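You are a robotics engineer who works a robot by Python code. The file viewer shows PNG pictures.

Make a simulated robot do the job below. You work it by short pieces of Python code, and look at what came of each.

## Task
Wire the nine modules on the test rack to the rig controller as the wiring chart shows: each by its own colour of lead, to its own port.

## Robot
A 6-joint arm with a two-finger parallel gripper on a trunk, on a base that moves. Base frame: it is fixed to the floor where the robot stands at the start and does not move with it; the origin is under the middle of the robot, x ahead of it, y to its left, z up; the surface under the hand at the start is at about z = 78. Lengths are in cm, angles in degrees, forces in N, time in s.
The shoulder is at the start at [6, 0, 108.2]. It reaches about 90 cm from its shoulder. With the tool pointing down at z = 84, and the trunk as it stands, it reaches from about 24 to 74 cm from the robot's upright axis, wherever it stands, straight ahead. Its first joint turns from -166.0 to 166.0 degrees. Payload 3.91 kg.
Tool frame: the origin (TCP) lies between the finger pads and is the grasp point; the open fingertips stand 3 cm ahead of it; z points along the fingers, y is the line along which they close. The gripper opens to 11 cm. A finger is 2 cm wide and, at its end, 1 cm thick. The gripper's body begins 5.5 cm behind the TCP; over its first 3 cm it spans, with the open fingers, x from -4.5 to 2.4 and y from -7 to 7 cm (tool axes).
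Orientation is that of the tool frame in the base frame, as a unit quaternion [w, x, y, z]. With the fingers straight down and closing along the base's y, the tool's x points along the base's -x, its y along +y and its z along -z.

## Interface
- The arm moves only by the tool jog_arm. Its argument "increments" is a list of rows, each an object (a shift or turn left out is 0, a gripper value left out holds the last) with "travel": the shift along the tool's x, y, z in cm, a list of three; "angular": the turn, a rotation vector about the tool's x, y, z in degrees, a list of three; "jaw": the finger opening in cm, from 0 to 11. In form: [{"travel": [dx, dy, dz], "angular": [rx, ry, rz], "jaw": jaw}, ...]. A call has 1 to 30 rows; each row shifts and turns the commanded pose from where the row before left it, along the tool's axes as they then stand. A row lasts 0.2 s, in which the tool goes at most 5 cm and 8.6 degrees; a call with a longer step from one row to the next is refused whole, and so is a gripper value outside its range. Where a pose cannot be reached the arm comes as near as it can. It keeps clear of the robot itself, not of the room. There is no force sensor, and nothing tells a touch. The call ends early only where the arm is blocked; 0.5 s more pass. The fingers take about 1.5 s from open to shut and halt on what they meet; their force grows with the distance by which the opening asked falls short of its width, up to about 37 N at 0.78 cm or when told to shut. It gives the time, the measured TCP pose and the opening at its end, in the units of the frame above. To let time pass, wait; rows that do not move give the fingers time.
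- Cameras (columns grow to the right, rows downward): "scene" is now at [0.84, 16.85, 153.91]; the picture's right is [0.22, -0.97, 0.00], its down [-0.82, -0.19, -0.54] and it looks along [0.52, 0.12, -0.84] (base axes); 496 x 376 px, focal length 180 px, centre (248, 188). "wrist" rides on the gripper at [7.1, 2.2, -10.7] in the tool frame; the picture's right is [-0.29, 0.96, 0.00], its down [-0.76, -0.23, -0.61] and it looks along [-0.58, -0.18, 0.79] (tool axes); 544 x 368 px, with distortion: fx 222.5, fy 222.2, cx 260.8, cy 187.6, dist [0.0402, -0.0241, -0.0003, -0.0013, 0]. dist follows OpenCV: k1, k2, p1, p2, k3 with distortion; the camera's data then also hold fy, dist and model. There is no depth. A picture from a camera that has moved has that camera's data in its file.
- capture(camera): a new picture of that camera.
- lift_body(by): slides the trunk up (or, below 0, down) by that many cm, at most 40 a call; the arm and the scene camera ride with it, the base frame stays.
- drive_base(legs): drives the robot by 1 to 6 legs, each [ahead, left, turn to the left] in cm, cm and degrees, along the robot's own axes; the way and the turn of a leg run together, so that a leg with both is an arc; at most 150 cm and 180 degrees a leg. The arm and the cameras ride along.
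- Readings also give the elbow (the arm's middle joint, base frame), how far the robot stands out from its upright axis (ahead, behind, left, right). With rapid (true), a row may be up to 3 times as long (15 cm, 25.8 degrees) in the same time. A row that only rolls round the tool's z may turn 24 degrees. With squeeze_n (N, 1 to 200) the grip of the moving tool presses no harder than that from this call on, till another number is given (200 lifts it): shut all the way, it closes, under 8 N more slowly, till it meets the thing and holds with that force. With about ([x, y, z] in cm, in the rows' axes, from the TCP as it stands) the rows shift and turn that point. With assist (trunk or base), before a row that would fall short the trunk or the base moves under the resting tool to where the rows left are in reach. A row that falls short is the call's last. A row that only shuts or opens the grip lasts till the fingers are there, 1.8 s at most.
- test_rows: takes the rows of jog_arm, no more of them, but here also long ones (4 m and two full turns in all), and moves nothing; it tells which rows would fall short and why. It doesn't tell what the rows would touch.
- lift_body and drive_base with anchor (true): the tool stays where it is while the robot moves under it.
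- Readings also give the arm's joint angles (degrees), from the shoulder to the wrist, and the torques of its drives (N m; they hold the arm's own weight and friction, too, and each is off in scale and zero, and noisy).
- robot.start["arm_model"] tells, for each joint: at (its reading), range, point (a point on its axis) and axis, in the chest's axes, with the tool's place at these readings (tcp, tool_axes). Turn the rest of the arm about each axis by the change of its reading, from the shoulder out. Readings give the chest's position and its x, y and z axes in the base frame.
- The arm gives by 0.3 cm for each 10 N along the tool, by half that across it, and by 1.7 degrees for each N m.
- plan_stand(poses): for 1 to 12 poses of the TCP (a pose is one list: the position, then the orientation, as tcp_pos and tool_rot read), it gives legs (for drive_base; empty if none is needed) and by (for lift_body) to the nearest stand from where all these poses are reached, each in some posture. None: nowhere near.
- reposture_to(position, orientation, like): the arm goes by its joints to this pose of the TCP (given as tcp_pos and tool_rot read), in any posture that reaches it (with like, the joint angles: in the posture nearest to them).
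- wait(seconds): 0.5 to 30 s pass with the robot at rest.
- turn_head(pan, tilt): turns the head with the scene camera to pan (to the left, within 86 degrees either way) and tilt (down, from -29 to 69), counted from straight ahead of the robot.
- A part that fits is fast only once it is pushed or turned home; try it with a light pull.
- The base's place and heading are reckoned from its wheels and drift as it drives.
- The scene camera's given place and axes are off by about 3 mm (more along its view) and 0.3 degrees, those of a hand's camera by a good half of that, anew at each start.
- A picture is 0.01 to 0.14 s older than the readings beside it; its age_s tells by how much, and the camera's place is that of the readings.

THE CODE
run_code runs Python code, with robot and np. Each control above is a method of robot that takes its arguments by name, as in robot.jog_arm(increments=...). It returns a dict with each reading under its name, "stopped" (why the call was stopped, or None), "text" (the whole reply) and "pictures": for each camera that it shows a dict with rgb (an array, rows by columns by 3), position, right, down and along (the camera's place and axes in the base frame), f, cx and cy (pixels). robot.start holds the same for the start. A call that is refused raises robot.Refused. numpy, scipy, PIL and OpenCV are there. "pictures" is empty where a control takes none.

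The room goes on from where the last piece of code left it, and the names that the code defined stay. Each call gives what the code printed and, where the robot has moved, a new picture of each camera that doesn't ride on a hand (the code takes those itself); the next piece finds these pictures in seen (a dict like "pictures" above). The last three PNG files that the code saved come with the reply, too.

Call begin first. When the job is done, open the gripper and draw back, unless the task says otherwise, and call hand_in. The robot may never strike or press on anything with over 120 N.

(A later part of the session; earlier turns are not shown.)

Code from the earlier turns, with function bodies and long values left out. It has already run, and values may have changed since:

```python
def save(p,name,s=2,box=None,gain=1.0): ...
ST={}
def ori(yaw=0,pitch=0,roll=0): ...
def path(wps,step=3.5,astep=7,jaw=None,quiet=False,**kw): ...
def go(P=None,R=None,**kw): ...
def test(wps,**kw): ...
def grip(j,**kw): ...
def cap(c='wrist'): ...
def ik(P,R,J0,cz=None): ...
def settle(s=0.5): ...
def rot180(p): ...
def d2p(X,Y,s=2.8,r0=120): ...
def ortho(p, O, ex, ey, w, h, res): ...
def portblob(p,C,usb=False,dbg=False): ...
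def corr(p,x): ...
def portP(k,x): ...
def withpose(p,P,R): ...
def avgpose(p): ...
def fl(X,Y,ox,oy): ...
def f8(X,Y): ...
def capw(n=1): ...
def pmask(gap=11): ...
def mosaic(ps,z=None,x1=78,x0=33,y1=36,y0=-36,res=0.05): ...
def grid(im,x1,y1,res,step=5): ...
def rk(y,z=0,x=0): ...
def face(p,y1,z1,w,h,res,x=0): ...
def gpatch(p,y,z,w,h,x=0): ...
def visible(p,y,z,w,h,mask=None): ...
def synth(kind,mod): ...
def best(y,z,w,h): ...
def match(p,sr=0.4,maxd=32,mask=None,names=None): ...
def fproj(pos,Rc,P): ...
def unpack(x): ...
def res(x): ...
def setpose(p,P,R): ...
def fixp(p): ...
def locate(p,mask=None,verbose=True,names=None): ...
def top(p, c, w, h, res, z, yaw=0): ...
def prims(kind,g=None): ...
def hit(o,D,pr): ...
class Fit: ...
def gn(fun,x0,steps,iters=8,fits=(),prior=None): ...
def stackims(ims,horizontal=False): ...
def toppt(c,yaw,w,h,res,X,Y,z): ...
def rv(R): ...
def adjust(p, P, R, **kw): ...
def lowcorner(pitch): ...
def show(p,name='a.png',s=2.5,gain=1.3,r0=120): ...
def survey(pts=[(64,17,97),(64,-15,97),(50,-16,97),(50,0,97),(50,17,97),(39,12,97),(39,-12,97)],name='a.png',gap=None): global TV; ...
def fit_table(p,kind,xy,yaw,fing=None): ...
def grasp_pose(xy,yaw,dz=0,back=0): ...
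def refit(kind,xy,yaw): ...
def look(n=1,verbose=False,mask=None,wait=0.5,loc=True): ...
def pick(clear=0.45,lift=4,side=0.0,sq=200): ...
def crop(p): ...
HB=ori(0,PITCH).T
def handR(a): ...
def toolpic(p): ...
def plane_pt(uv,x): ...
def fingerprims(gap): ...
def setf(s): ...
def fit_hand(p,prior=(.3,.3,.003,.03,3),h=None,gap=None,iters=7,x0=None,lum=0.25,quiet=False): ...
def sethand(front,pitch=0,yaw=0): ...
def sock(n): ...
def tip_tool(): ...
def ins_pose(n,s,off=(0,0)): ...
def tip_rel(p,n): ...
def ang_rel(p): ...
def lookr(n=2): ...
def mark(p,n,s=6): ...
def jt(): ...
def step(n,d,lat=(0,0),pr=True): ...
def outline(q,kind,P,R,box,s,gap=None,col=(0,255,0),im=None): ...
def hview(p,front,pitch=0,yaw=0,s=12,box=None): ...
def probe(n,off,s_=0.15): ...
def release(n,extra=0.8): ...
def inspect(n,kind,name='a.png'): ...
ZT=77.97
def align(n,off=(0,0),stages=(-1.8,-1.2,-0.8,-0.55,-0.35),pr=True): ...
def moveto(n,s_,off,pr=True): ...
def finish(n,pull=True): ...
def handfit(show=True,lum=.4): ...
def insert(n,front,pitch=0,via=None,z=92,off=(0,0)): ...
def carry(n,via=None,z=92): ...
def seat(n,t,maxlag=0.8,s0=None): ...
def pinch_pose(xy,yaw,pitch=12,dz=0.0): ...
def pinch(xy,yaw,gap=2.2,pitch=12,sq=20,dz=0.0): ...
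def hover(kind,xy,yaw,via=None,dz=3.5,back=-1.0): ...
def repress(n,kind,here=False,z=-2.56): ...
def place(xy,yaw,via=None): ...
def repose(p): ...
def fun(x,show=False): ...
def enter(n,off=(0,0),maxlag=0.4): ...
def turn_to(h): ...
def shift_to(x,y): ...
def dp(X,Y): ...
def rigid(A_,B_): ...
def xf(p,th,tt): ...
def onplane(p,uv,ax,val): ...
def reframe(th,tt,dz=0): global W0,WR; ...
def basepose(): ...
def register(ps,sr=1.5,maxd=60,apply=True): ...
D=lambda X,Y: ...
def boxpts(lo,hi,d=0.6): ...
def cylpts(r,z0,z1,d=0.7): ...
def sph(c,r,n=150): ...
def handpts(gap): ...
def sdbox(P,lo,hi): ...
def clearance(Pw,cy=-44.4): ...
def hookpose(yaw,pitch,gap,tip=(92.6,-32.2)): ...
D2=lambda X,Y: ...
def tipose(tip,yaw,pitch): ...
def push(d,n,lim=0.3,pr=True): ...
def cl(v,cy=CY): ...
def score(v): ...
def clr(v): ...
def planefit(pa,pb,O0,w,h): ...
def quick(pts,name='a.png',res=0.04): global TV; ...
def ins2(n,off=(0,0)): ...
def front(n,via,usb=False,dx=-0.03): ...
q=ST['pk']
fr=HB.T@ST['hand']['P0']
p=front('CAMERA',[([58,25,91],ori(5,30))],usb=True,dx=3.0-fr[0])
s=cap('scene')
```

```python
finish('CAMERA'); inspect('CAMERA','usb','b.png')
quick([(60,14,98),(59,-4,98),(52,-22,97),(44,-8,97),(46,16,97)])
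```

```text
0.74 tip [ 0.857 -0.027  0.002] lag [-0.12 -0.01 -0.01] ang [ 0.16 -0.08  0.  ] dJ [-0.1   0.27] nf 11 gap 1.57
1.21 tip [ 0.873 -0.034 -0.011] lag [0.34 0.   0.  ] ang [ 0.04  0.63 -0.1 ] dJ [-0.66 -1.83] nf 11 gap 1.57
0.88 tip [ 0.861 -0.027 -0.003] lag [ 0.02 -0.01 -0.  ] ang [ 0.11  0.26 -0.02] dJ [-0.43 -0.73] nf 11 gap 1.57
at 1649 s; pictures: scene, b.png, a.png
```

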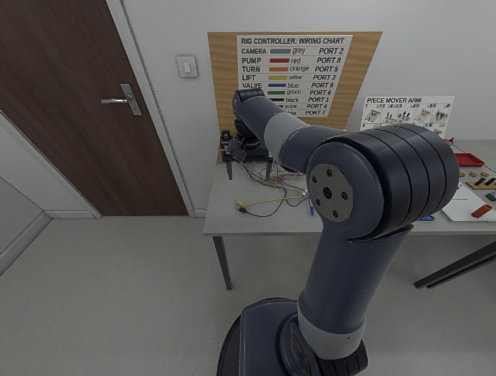

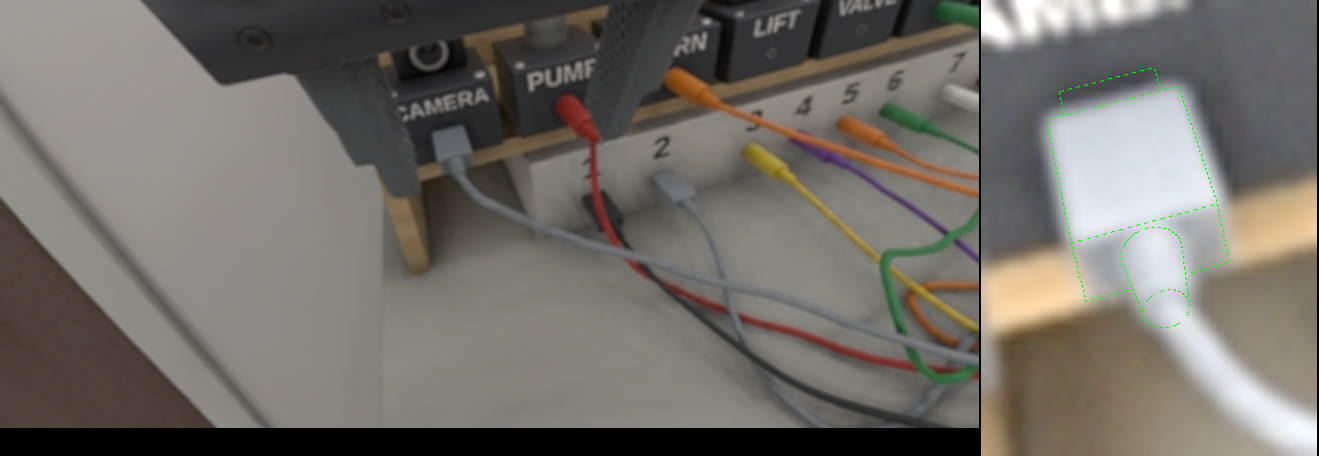

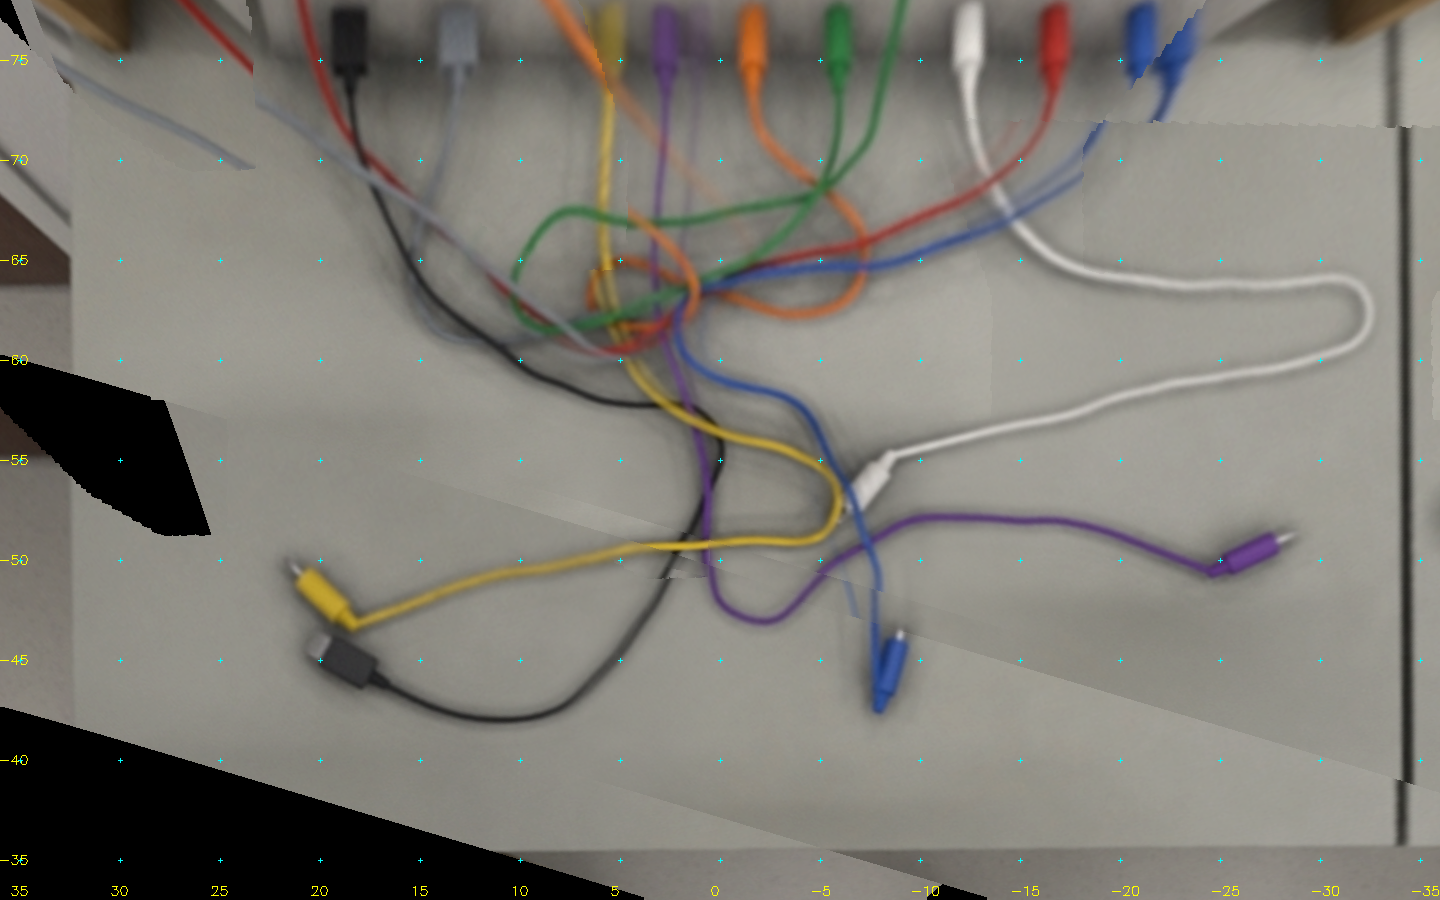

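```python
x=hover('jack',(49.0,20.9),47,via=[([45,17,93],ori(35,25))])
```

```text
few features 0
plug [48.84 20.59 45.88] sd 7.6 J [-18.1, 20.2, 0.0, 100.2, 24.9, 35.6, -46.2]
at 1654 s; pictures: scene, a.png
```

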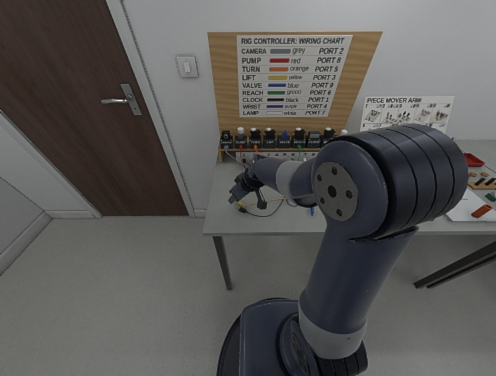

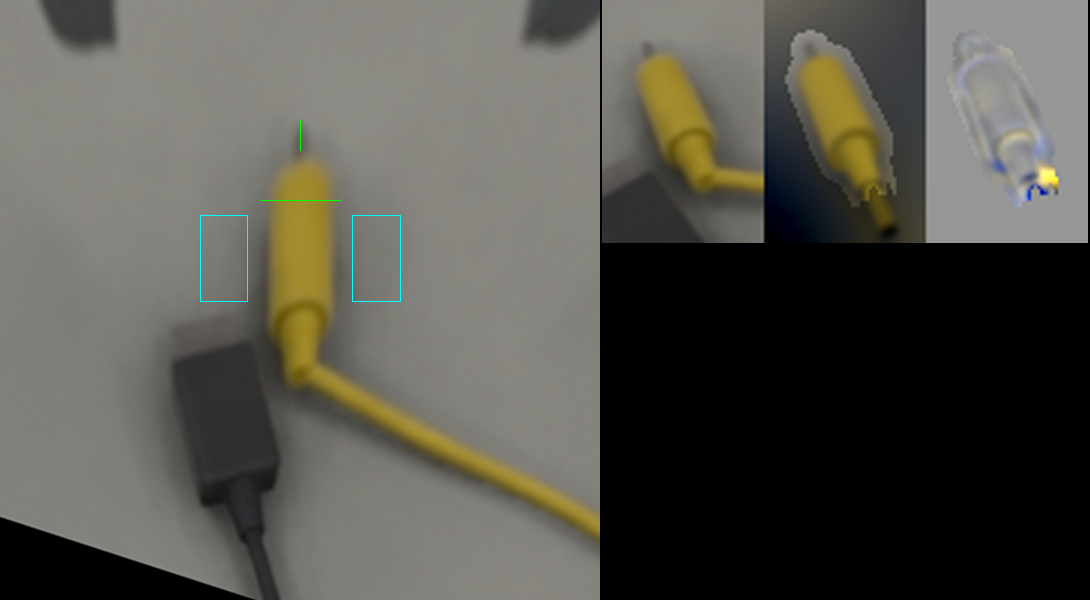

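```python
pick(clear=0.3); o=handfit(show=True)
path([([50,23,100],ori(20,30))],step=1.2,quiet=True)
p=front('LIFT',[([56,14,96],ori(0,30)),([61,6.2,93],None)])
```

```text
down [ 0.04  0.02 -0.03] [-0.03  0.26 -0.11]
gap 1.1
pred [-1.05  0.03  3.5 ] dpitch -0.34 gap 1.1
z over contact [-0.03, -0.03] pred front [ 2.658  0.03  -2.504] [ 0.   -0.34  0.  ]
hand dx [-0.023 -0.057  0.    -0.004 -1.121] front [ 2.635 -0.027 -2.504] tip [ 3.985 -0.053 -2.495] sd 5.15
hand dx [ 0.174 -0.024  0.001 -2.47  -0.017] front [ 2.832  0.006 -2.503] tip [ 4.18   0.005 -2.437] sd 6.12
[-4.09 -0.09 -0.17] 6 [0.005 0.009 0.006] 1.1
at 1674 s; pictures: scene, b.png, a.png
```

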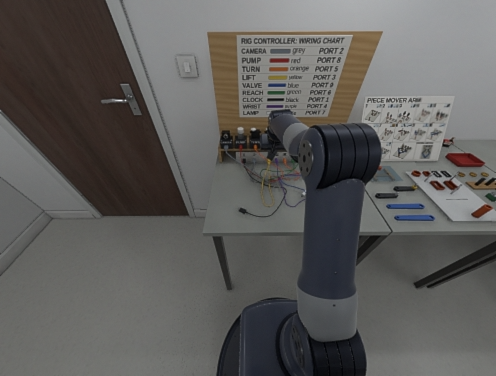

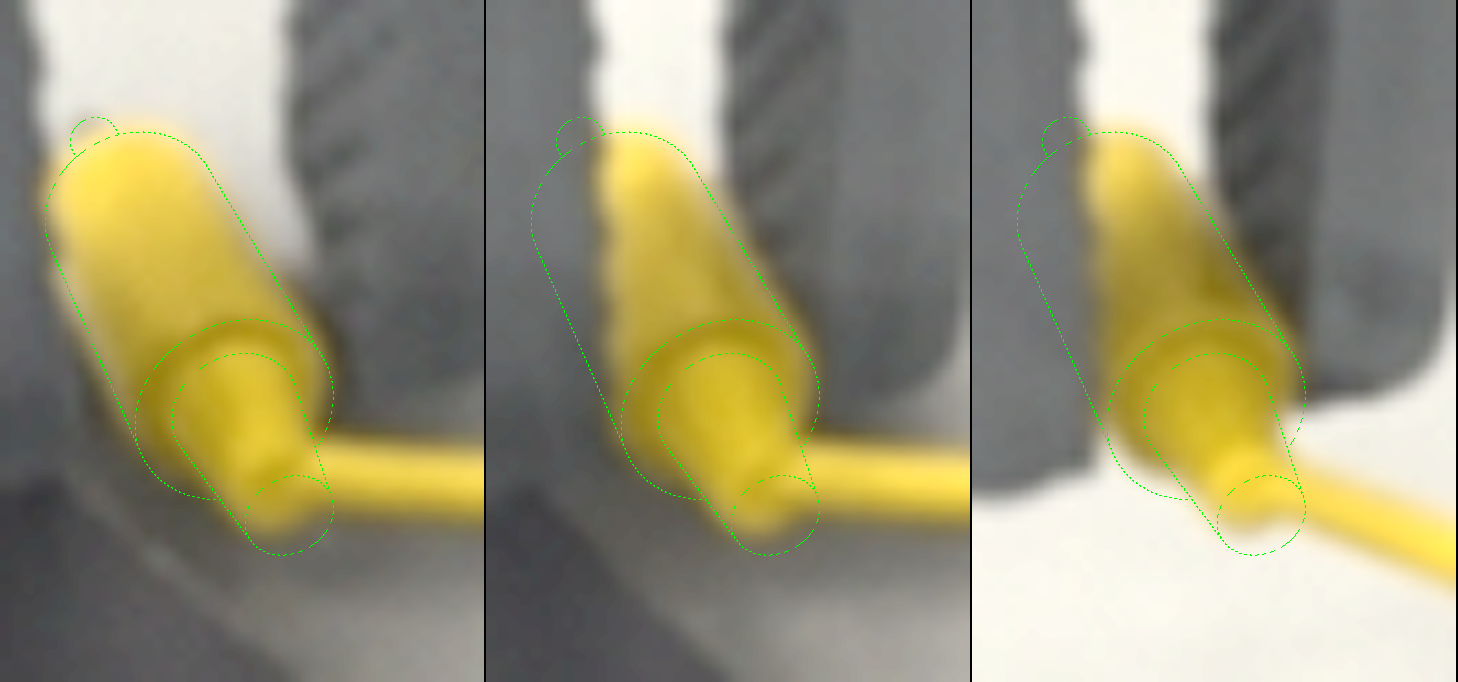

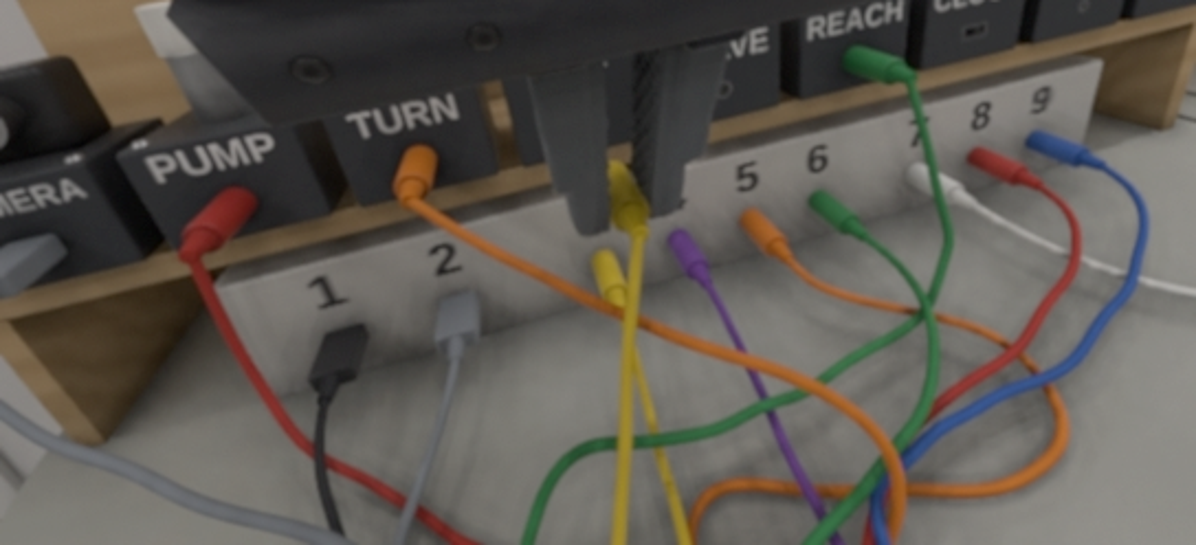

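```python
ST['fp'][0][0]+=0.15; sethand(*ST['fp'])
ok,t=ins2('LIFT')
```

```text
tip [-0.316 -0.003  0.039] ang [-0.01 -0.03  0.04] nf 20 [0.003 0.004 0.003] scatter [0.024 0.029 0.027]
0.05 tip [ 0.048 -0.008  0.013] lag [ 0.    0.01 -0.01] ang [-0.   -0.03  0.04] dJ [0.01 0.01] nf 20 gap 1.1
0.21 tip [ 0.171 -0.001 -0.049] lag [0.04 0.   0.05] ang [0.07 0.06 0.18] dJ [-0.3  -0.19] nf 19 gap 1.1
0.37 tip [ 0.3    0.007 -0.049] lag [ 0.07 -0.01  0.05] ang [-0.03  0.11  0.01] dJ [-0.02 -0.53] nf 21 gap 1.1
0.53 tip [ 0.543  0.006 -0.046] lag [-0.01 -0.01  0.05] ang [0.04 0.11 0.09] dJ [-0.11 -0.55] nf 21 gap 1.1
entered True
0.89 tip [ 0.74   0.007 -0.047] lag [ 0.15 -0.    0.  ] ang [0.04 0.12 0.1 ] dJ [-0.16 -0.92] nf 22 gap 1.1
1.09 tip [ 0.8    0.009 -0.047] lag [ 0.29 -0.    0.  ] ang [-0.04  0.22 -0.02] dJ [-0.01 -1.24] nf 22 gap 1.1
1.29 tip [ 0.922  0.009 -0.047] lag [ 0.37 -0.   -0.  ] ang [0.02 0.5  0.08] dJ [-0.26 -2.  ] nf 22 gap 1.1
1.49 tip [ 1.151  0.008 -0.045] lag [ 0.34  0.   -0.  ] ang [0.05 0.42 0.11] dJ [-0.25 -1.57] nf 22 gap 1.1
1.69 tip [ 1.316  0.008 -0.048] lag [0.38 0.   0.  ] ang [0.05 0.62 0.09] dJ [-0.34 -2.34] nf 22 gap 1.1
1.89 tip [ 1.317  0.007 -0.05 ] lag [0.58 0.   0.  ] ang [0.03 0.88 0.09] dJ [-0.48 -3.36] nf 22 gap 1.1
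depth 1.32 of 1.35
at 1690 s; pictures: scene, b.png, a.png
```

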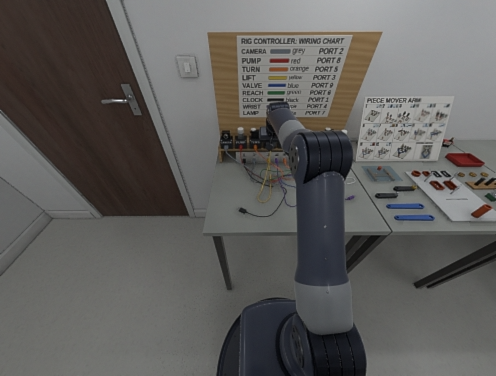

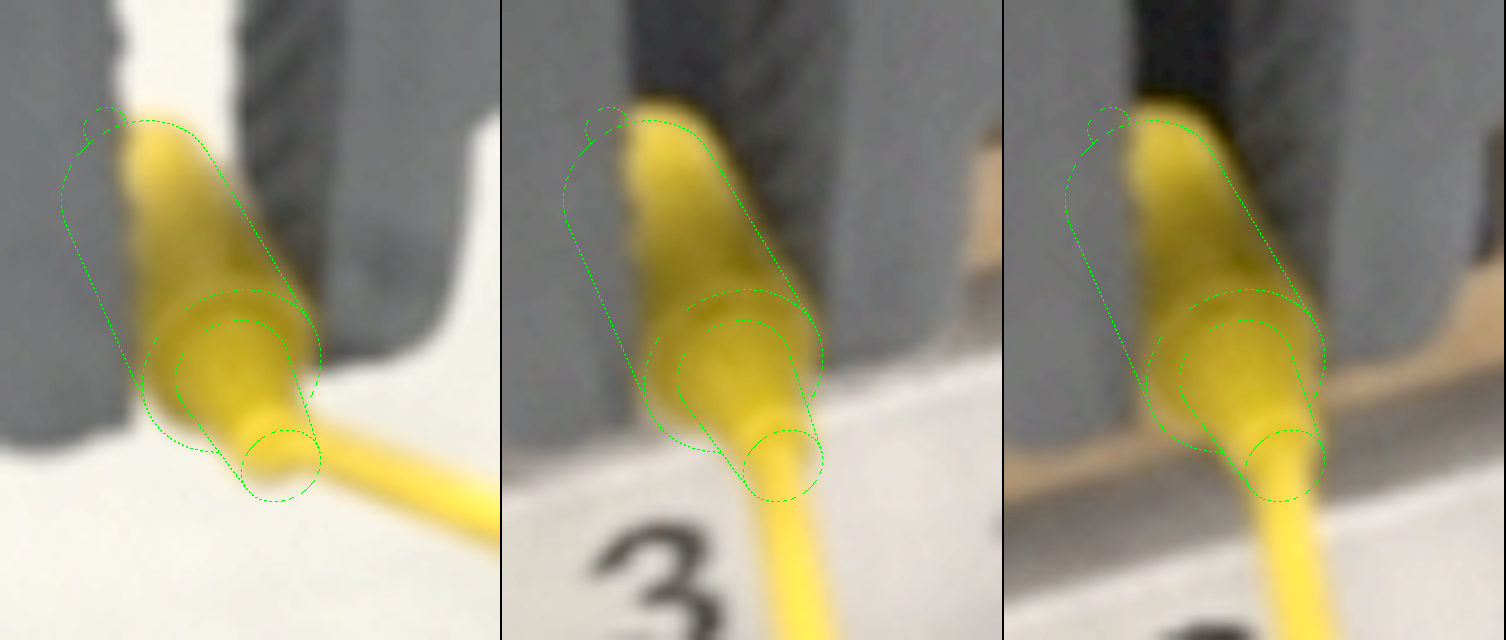

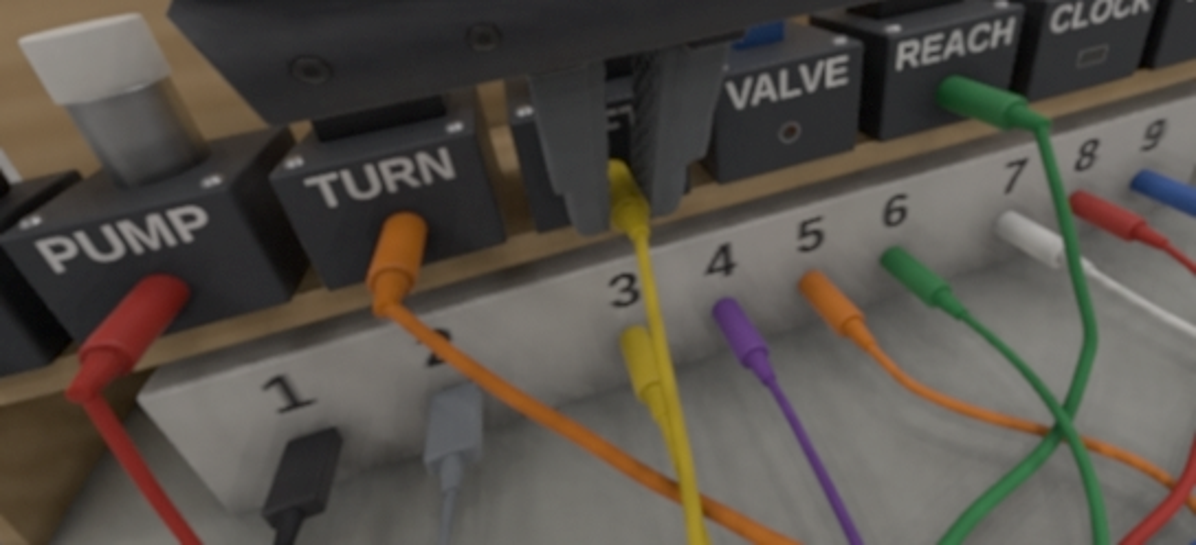

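```python
finish('LIFT'); inspect('LIFT','jack','b.png')
quick([(60,10,98),(59,-8,98),(52,-22,97),(44,-8,97),(46,14,97)])
```

```text
1.2 tip [ 1.318  0.009 -0.042] lag [-0.12 -0.   -0.01] ang [ 0.06 -0.1   0.13] dJ [-0.25  0.32] nf 22 gap 1.1
1.67 tip [ 1.318  0.007 -0.046] lag [ 0.35  0.   -0.  ] ang [0.05 0.39 0.11] dJ [-0.37 -1.45] nf 22 gap 1.1
1.34 tip [ 1.319  0.008 -0.043] lag [ 0.02 -0.   -0.  ] ang [0.02 0.16 0.07] dJ [-0.15 -0.49] nf 22 gap 1.1
at 1709 s; pictures: scene, b.png, a.png
```

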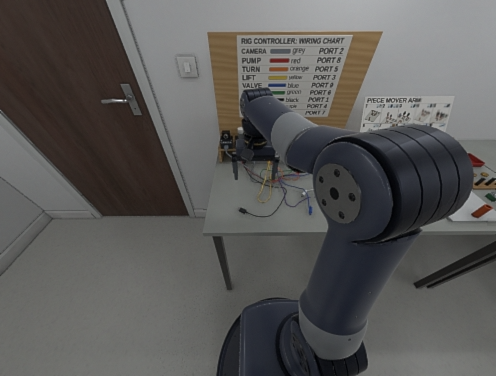

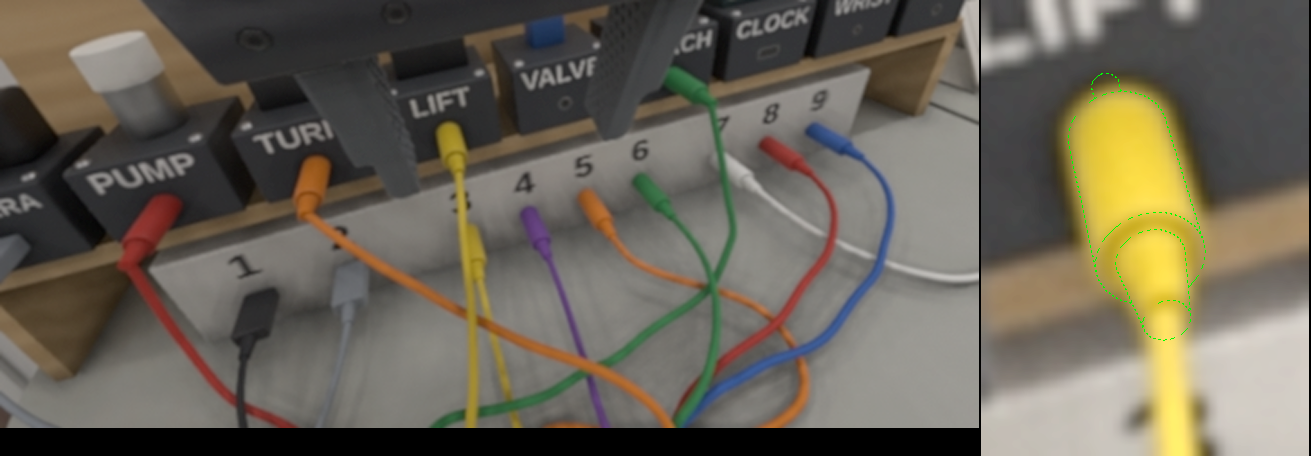

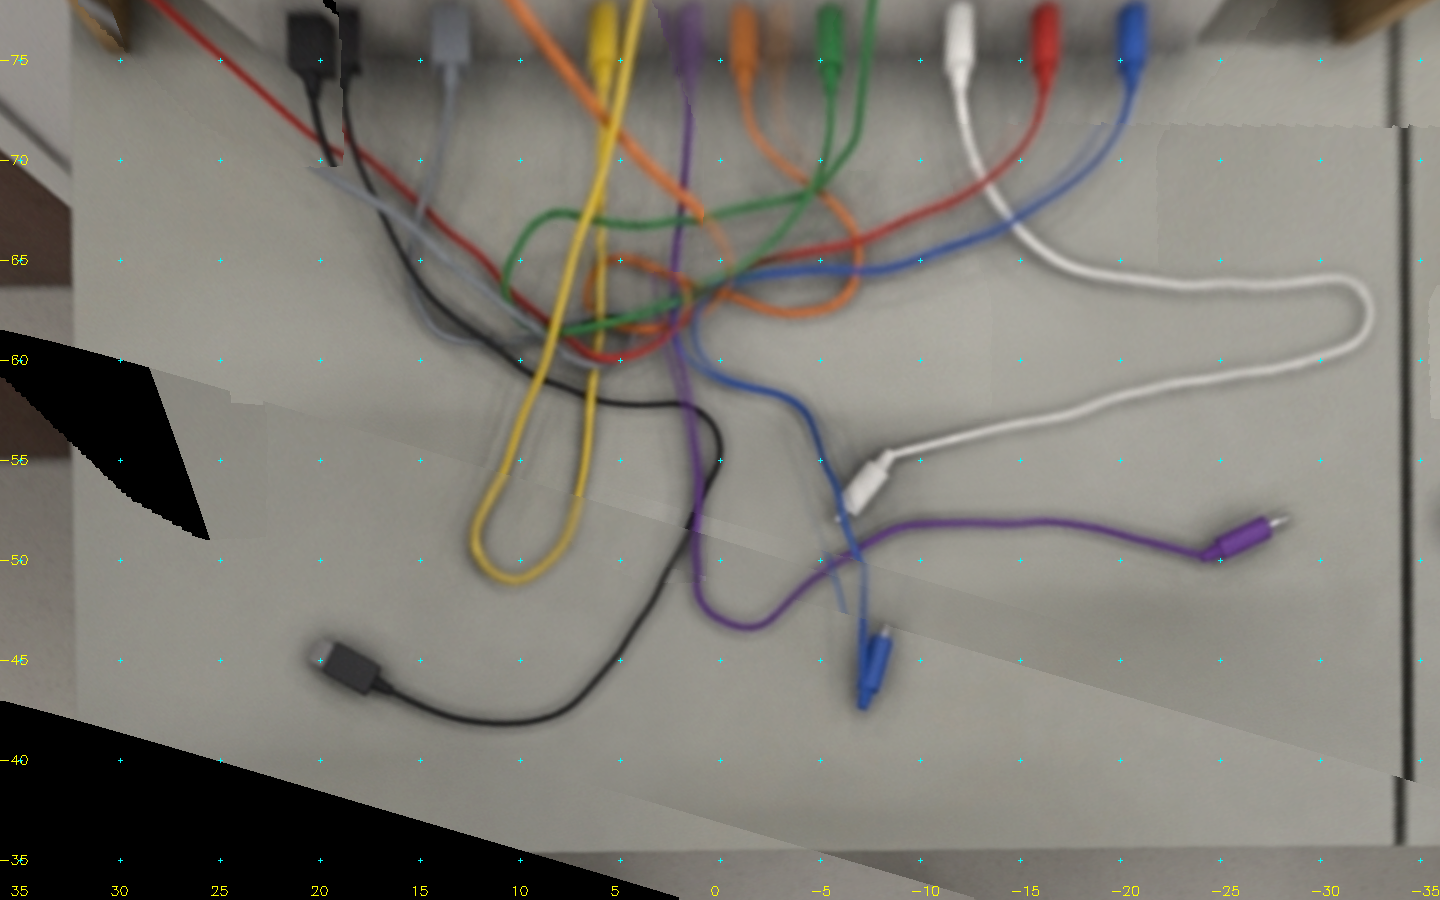

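```python
x=hover('dc',(45.9,-8.2),-18,via=[([43,-6,93],ori(-10,25))])
p=ST['hov'][0]; save(p['rgb'][::-1,::-1][120:368,150:450],'b.png',3.5,gain=1.3)
```

```text
few features 0
plug [ 45.95  -8.03 -15.41] sd 7.9 J [9.9, 9.8, 0.0, 113.1, -7.7, 27.8, 13.6]
at 1714 s; pictures: scene, a.png, b.png
```

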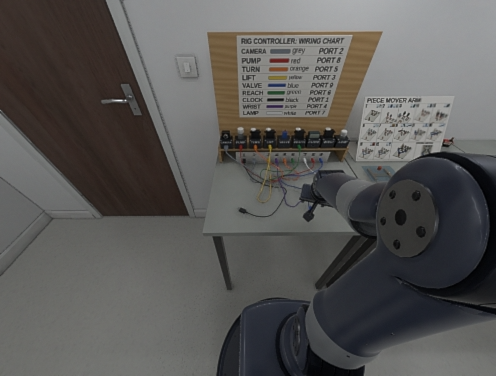

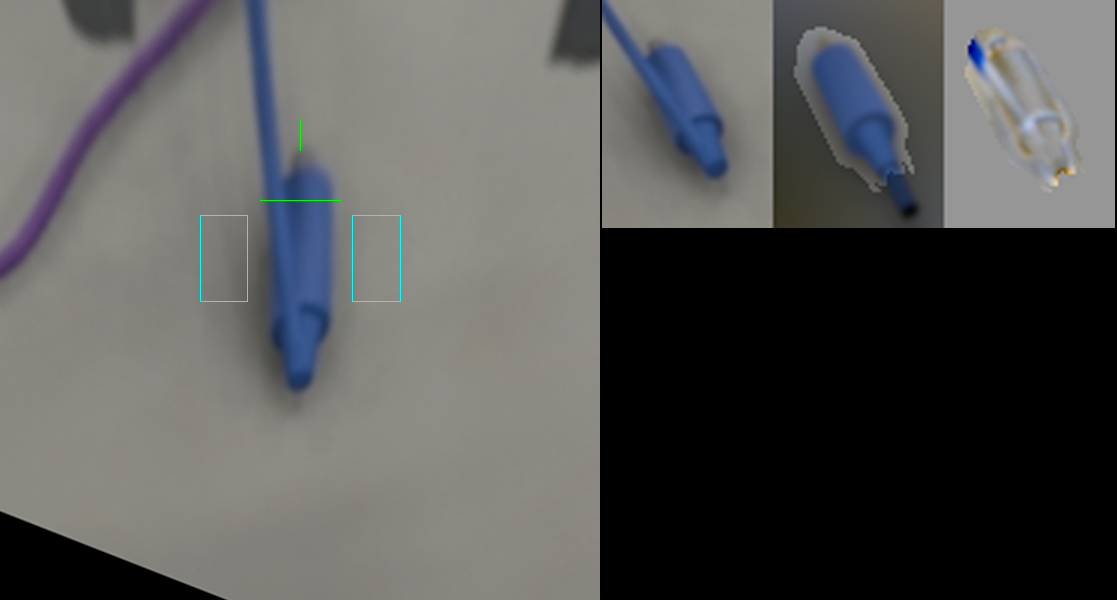

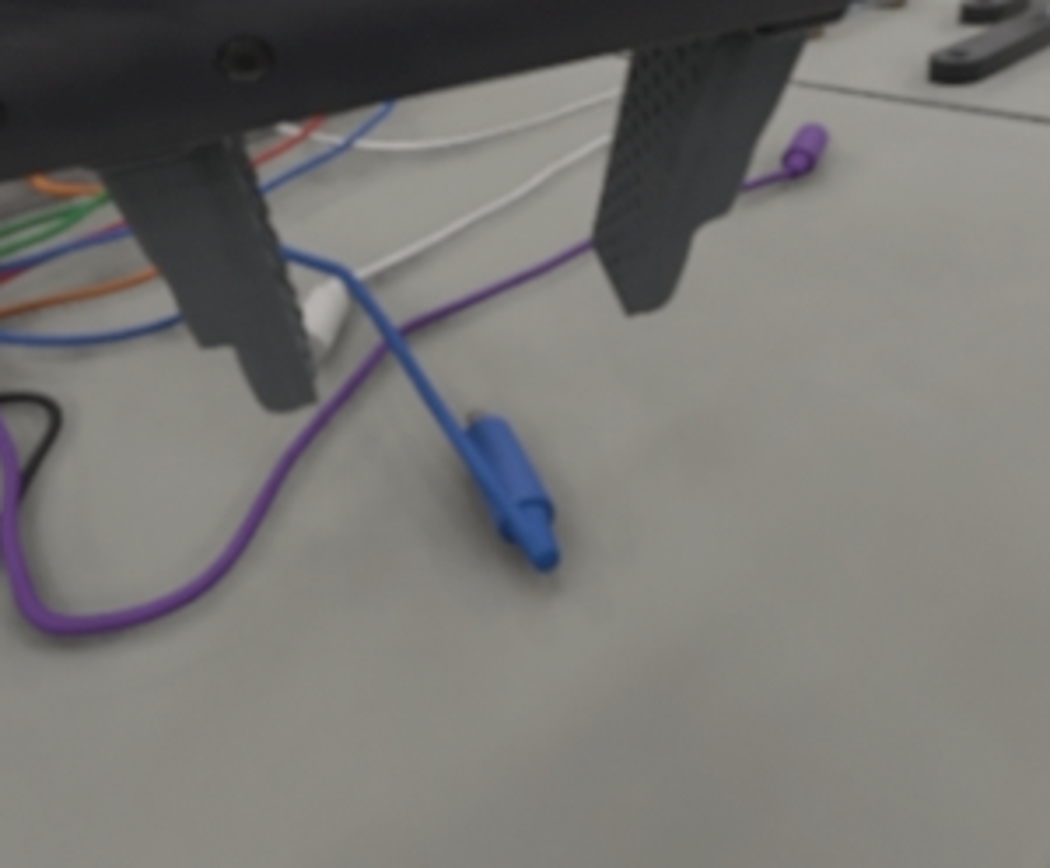

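```python
pa=ST['hov'][0]
go([47,-7,90],ori(-5,0),jaw=8,quiet=True); pb=look(2,loc=False)
go([47,-12,90],ori(-5,0),quiet=True); pc=look(2,loc=False)
for z in (0.5,1.5,2.5):
    pass
ims=[grid(ortho(q,[58,0,ZT+z],[0,-1,0],[-1,0,0],12,18,0.04),58,0,0.04,step=2) for z in (1.0,2.0) for q in (pa,pb,pc)]
save(stackims(ims,True),'a.png',1,gain=1.3)
```

```text
at 1717 s; pictures: scene, a.png
```

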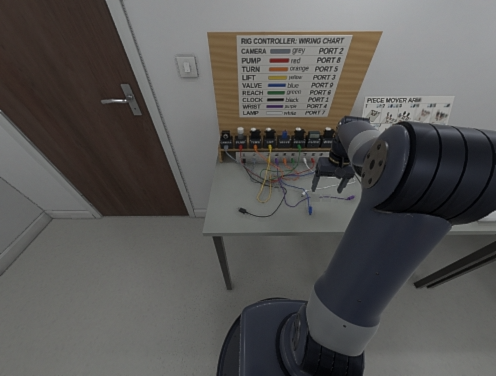

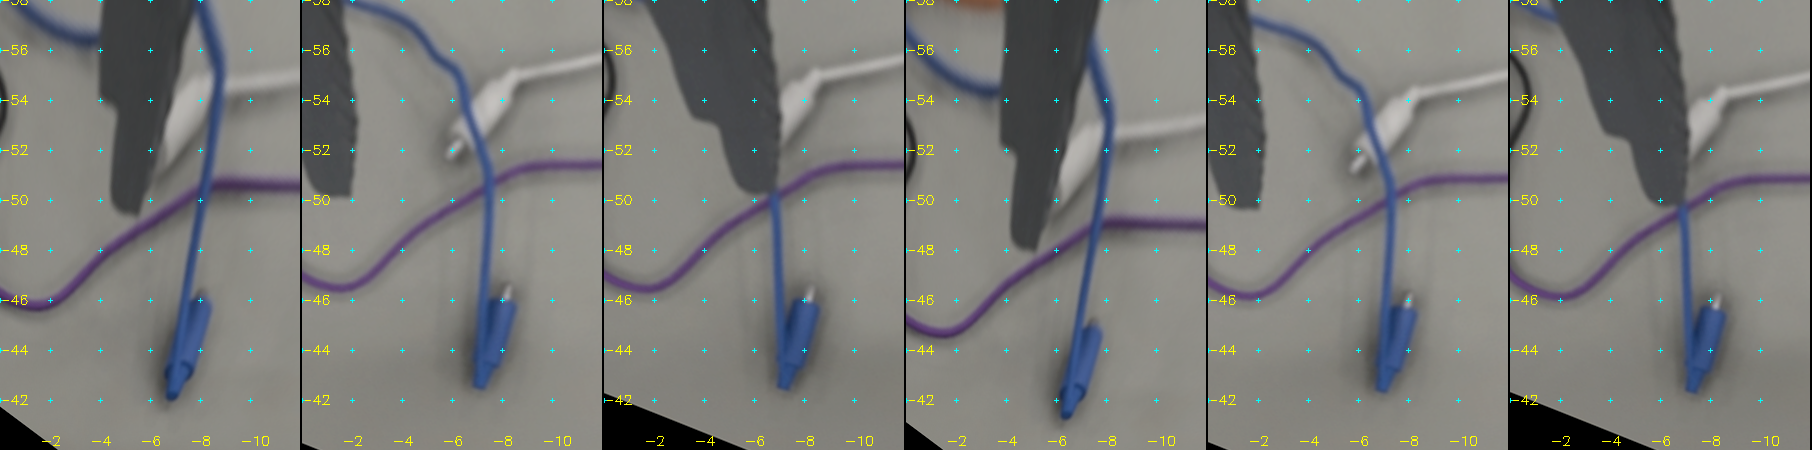

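```python
pinch((48.4,-7.1),0,gap=2.2,dz=1.2)
P0=ST['cp'].copy(); print(P0)
path([(P0+[0,0,5],None),(P0+[0,-1,10],None)],step=0.8,quiet=True); settle(1)
p=look(2,loc=False); print(ST['gap']); save(p['rgb'][::-1,::-1],'a.png',2,gain=1.3)
```

```text
down [-0.03  0.11  0.12]
gap 0.27
[48.68474229 -7.19194608 82.33691799]
0.27
at 1730 s; pictures: scene, b.png, a.png
```

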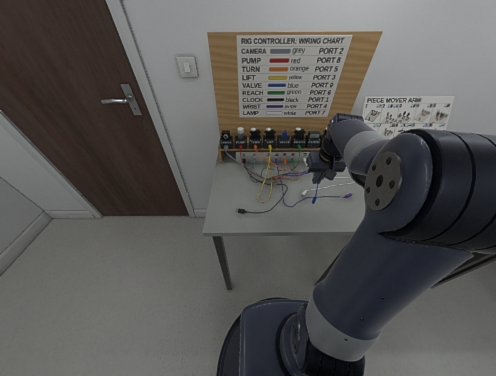

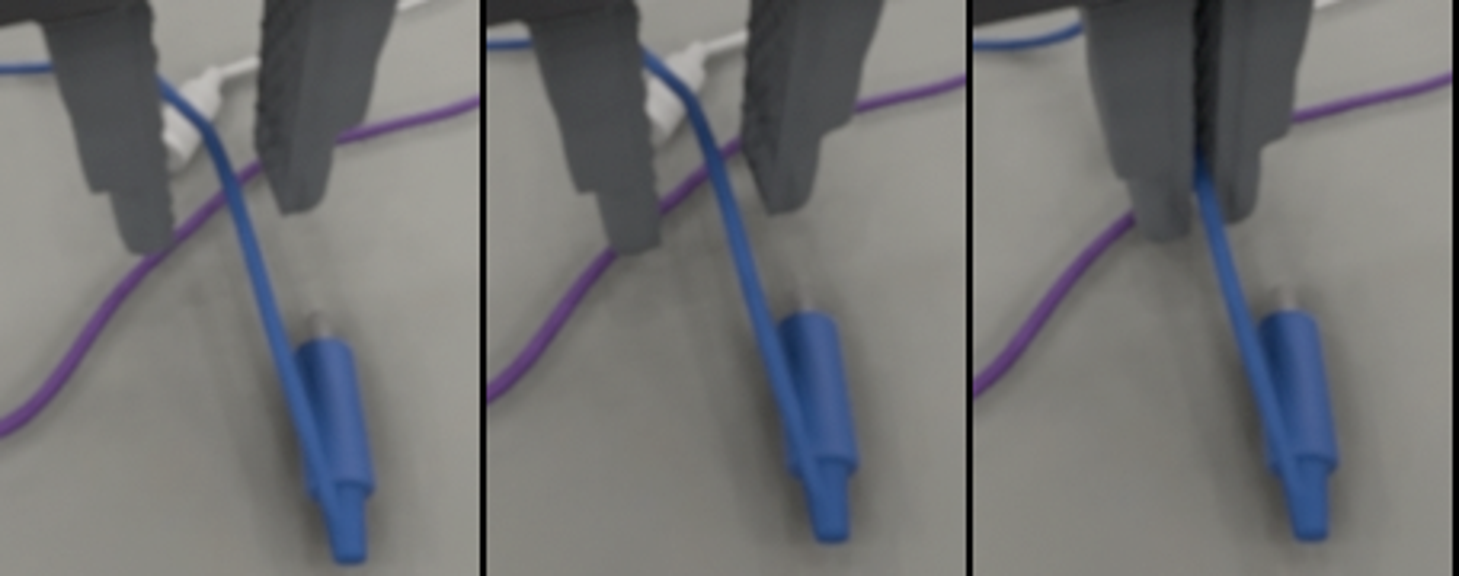

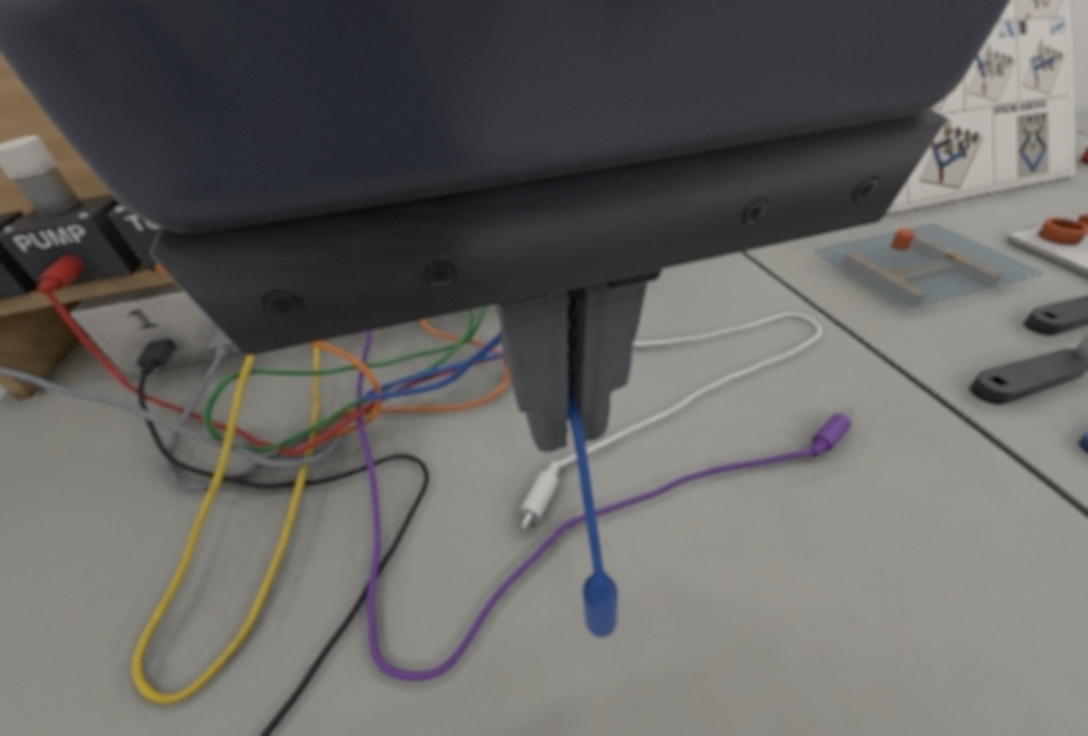

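```python
R=ori(70,12)
path([([46,-10.5,91],R),([46,-10.5,87.3],R),([46.5,-8.5,84.5],R),([47,-6.5,82.0],R)],step=0.7,astep=4,quiet=True)
grip(2.2); settle(); go(ST['cp']+[0,0,7],step=1.2,quiet=True)
quick([(52,-14,97),(43,-8,97)])
```

```text
at 1750 s; pictures: scene, a.png
```

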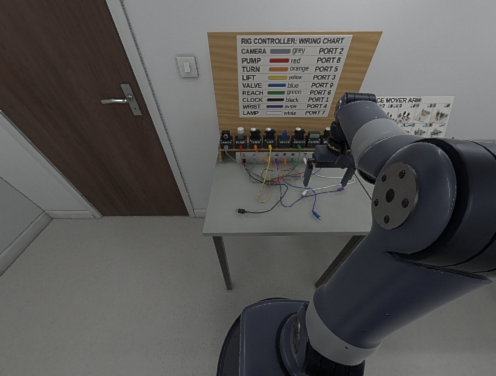

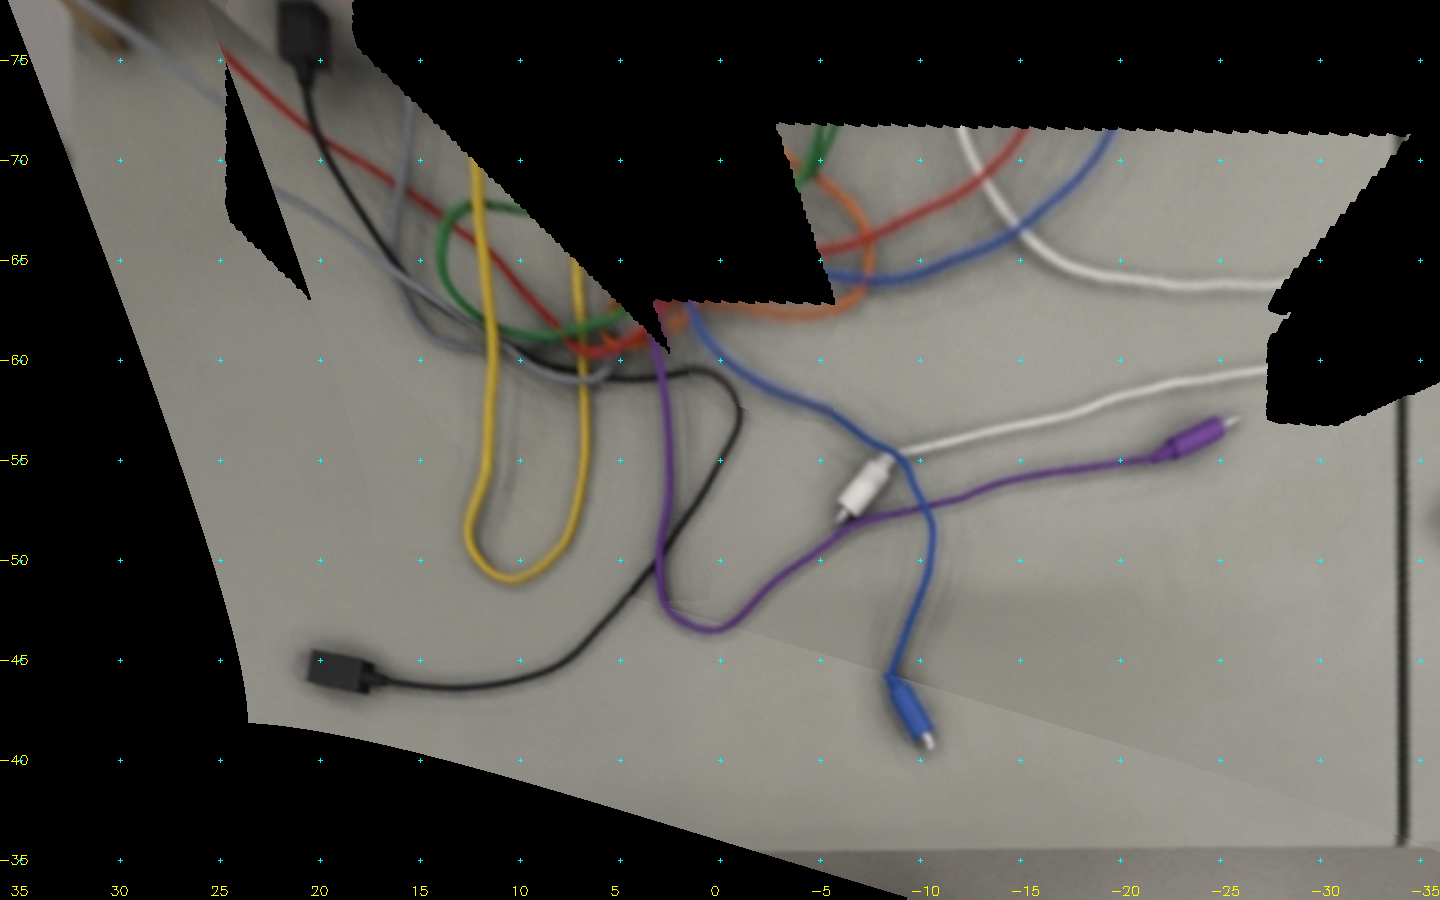

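```python
via=[([45,-9,95],ori(-75,20)),([44,-9,93],ori(-148,30))]
print(test(via+[grasp_pose((41.5,-10.1),-150)])['text'])
x=hover('dc',(41.5,-10.1),-150,via=via)
```

```text
every row is in reach
every row is in reach
few features 0
plug [  41.35  -10.17 -150.52] sd 5.4 J [5.7, 33.2, 0.0, 81.1, -16.9, 91.0, 147.4]
at 1759 s; pictures: scene, a.png
```

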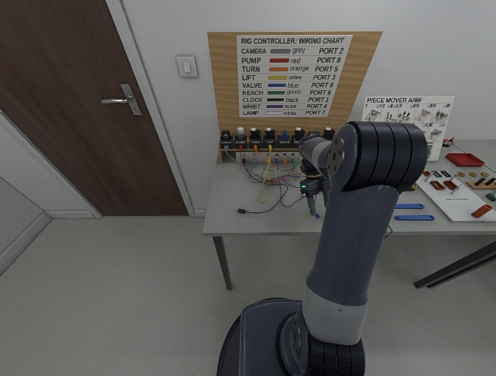

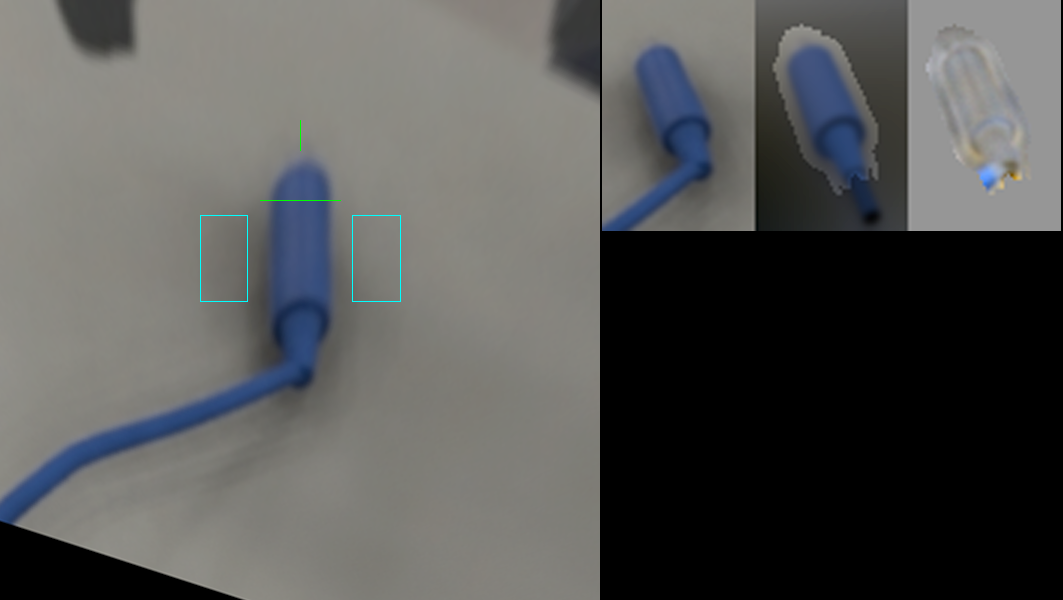

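```python
pick(clear=0.35); o=handfit(show=True)
path([([45,-8,91],ori(-100,30)),([48,-3,95],ori(-40,30)),([52,0,96],ori(0,30))],step=1.0,astep=5,quiet=True)
p=front('VALVE',[([60,-0.5,94],ori(0,30))])
```

```text
down [ 0.03  0.02 -0.06] [-0.13 -0.16  0.04]
gap 1.06
pred [-1.02  0.03  3.52] dpitch 0.38 gap 1.06
z over contact [-0.06, 0.02] pred front [ 2.642  0.03  -2.538] [0.   0.38 0.  ]
hand dx [-0.016  0.016  0.    -0.004  0.186] front [ 2.627  0.046 -2.537] tip [ 3.547  0.049 -2.543] sd 3.49
hand dx [ 0.325 -0.037 -0.    -3.183  0.046] front [ 2.967 -0.007 -2.538] tip [ 3.886 -0.007 -2.493] sd 3.69
[-4.23 -0.11  0.01] 10 [0.004 0.009 0.005] 1.11
at 1782 s; pictures: scene, b.png, a.png
```

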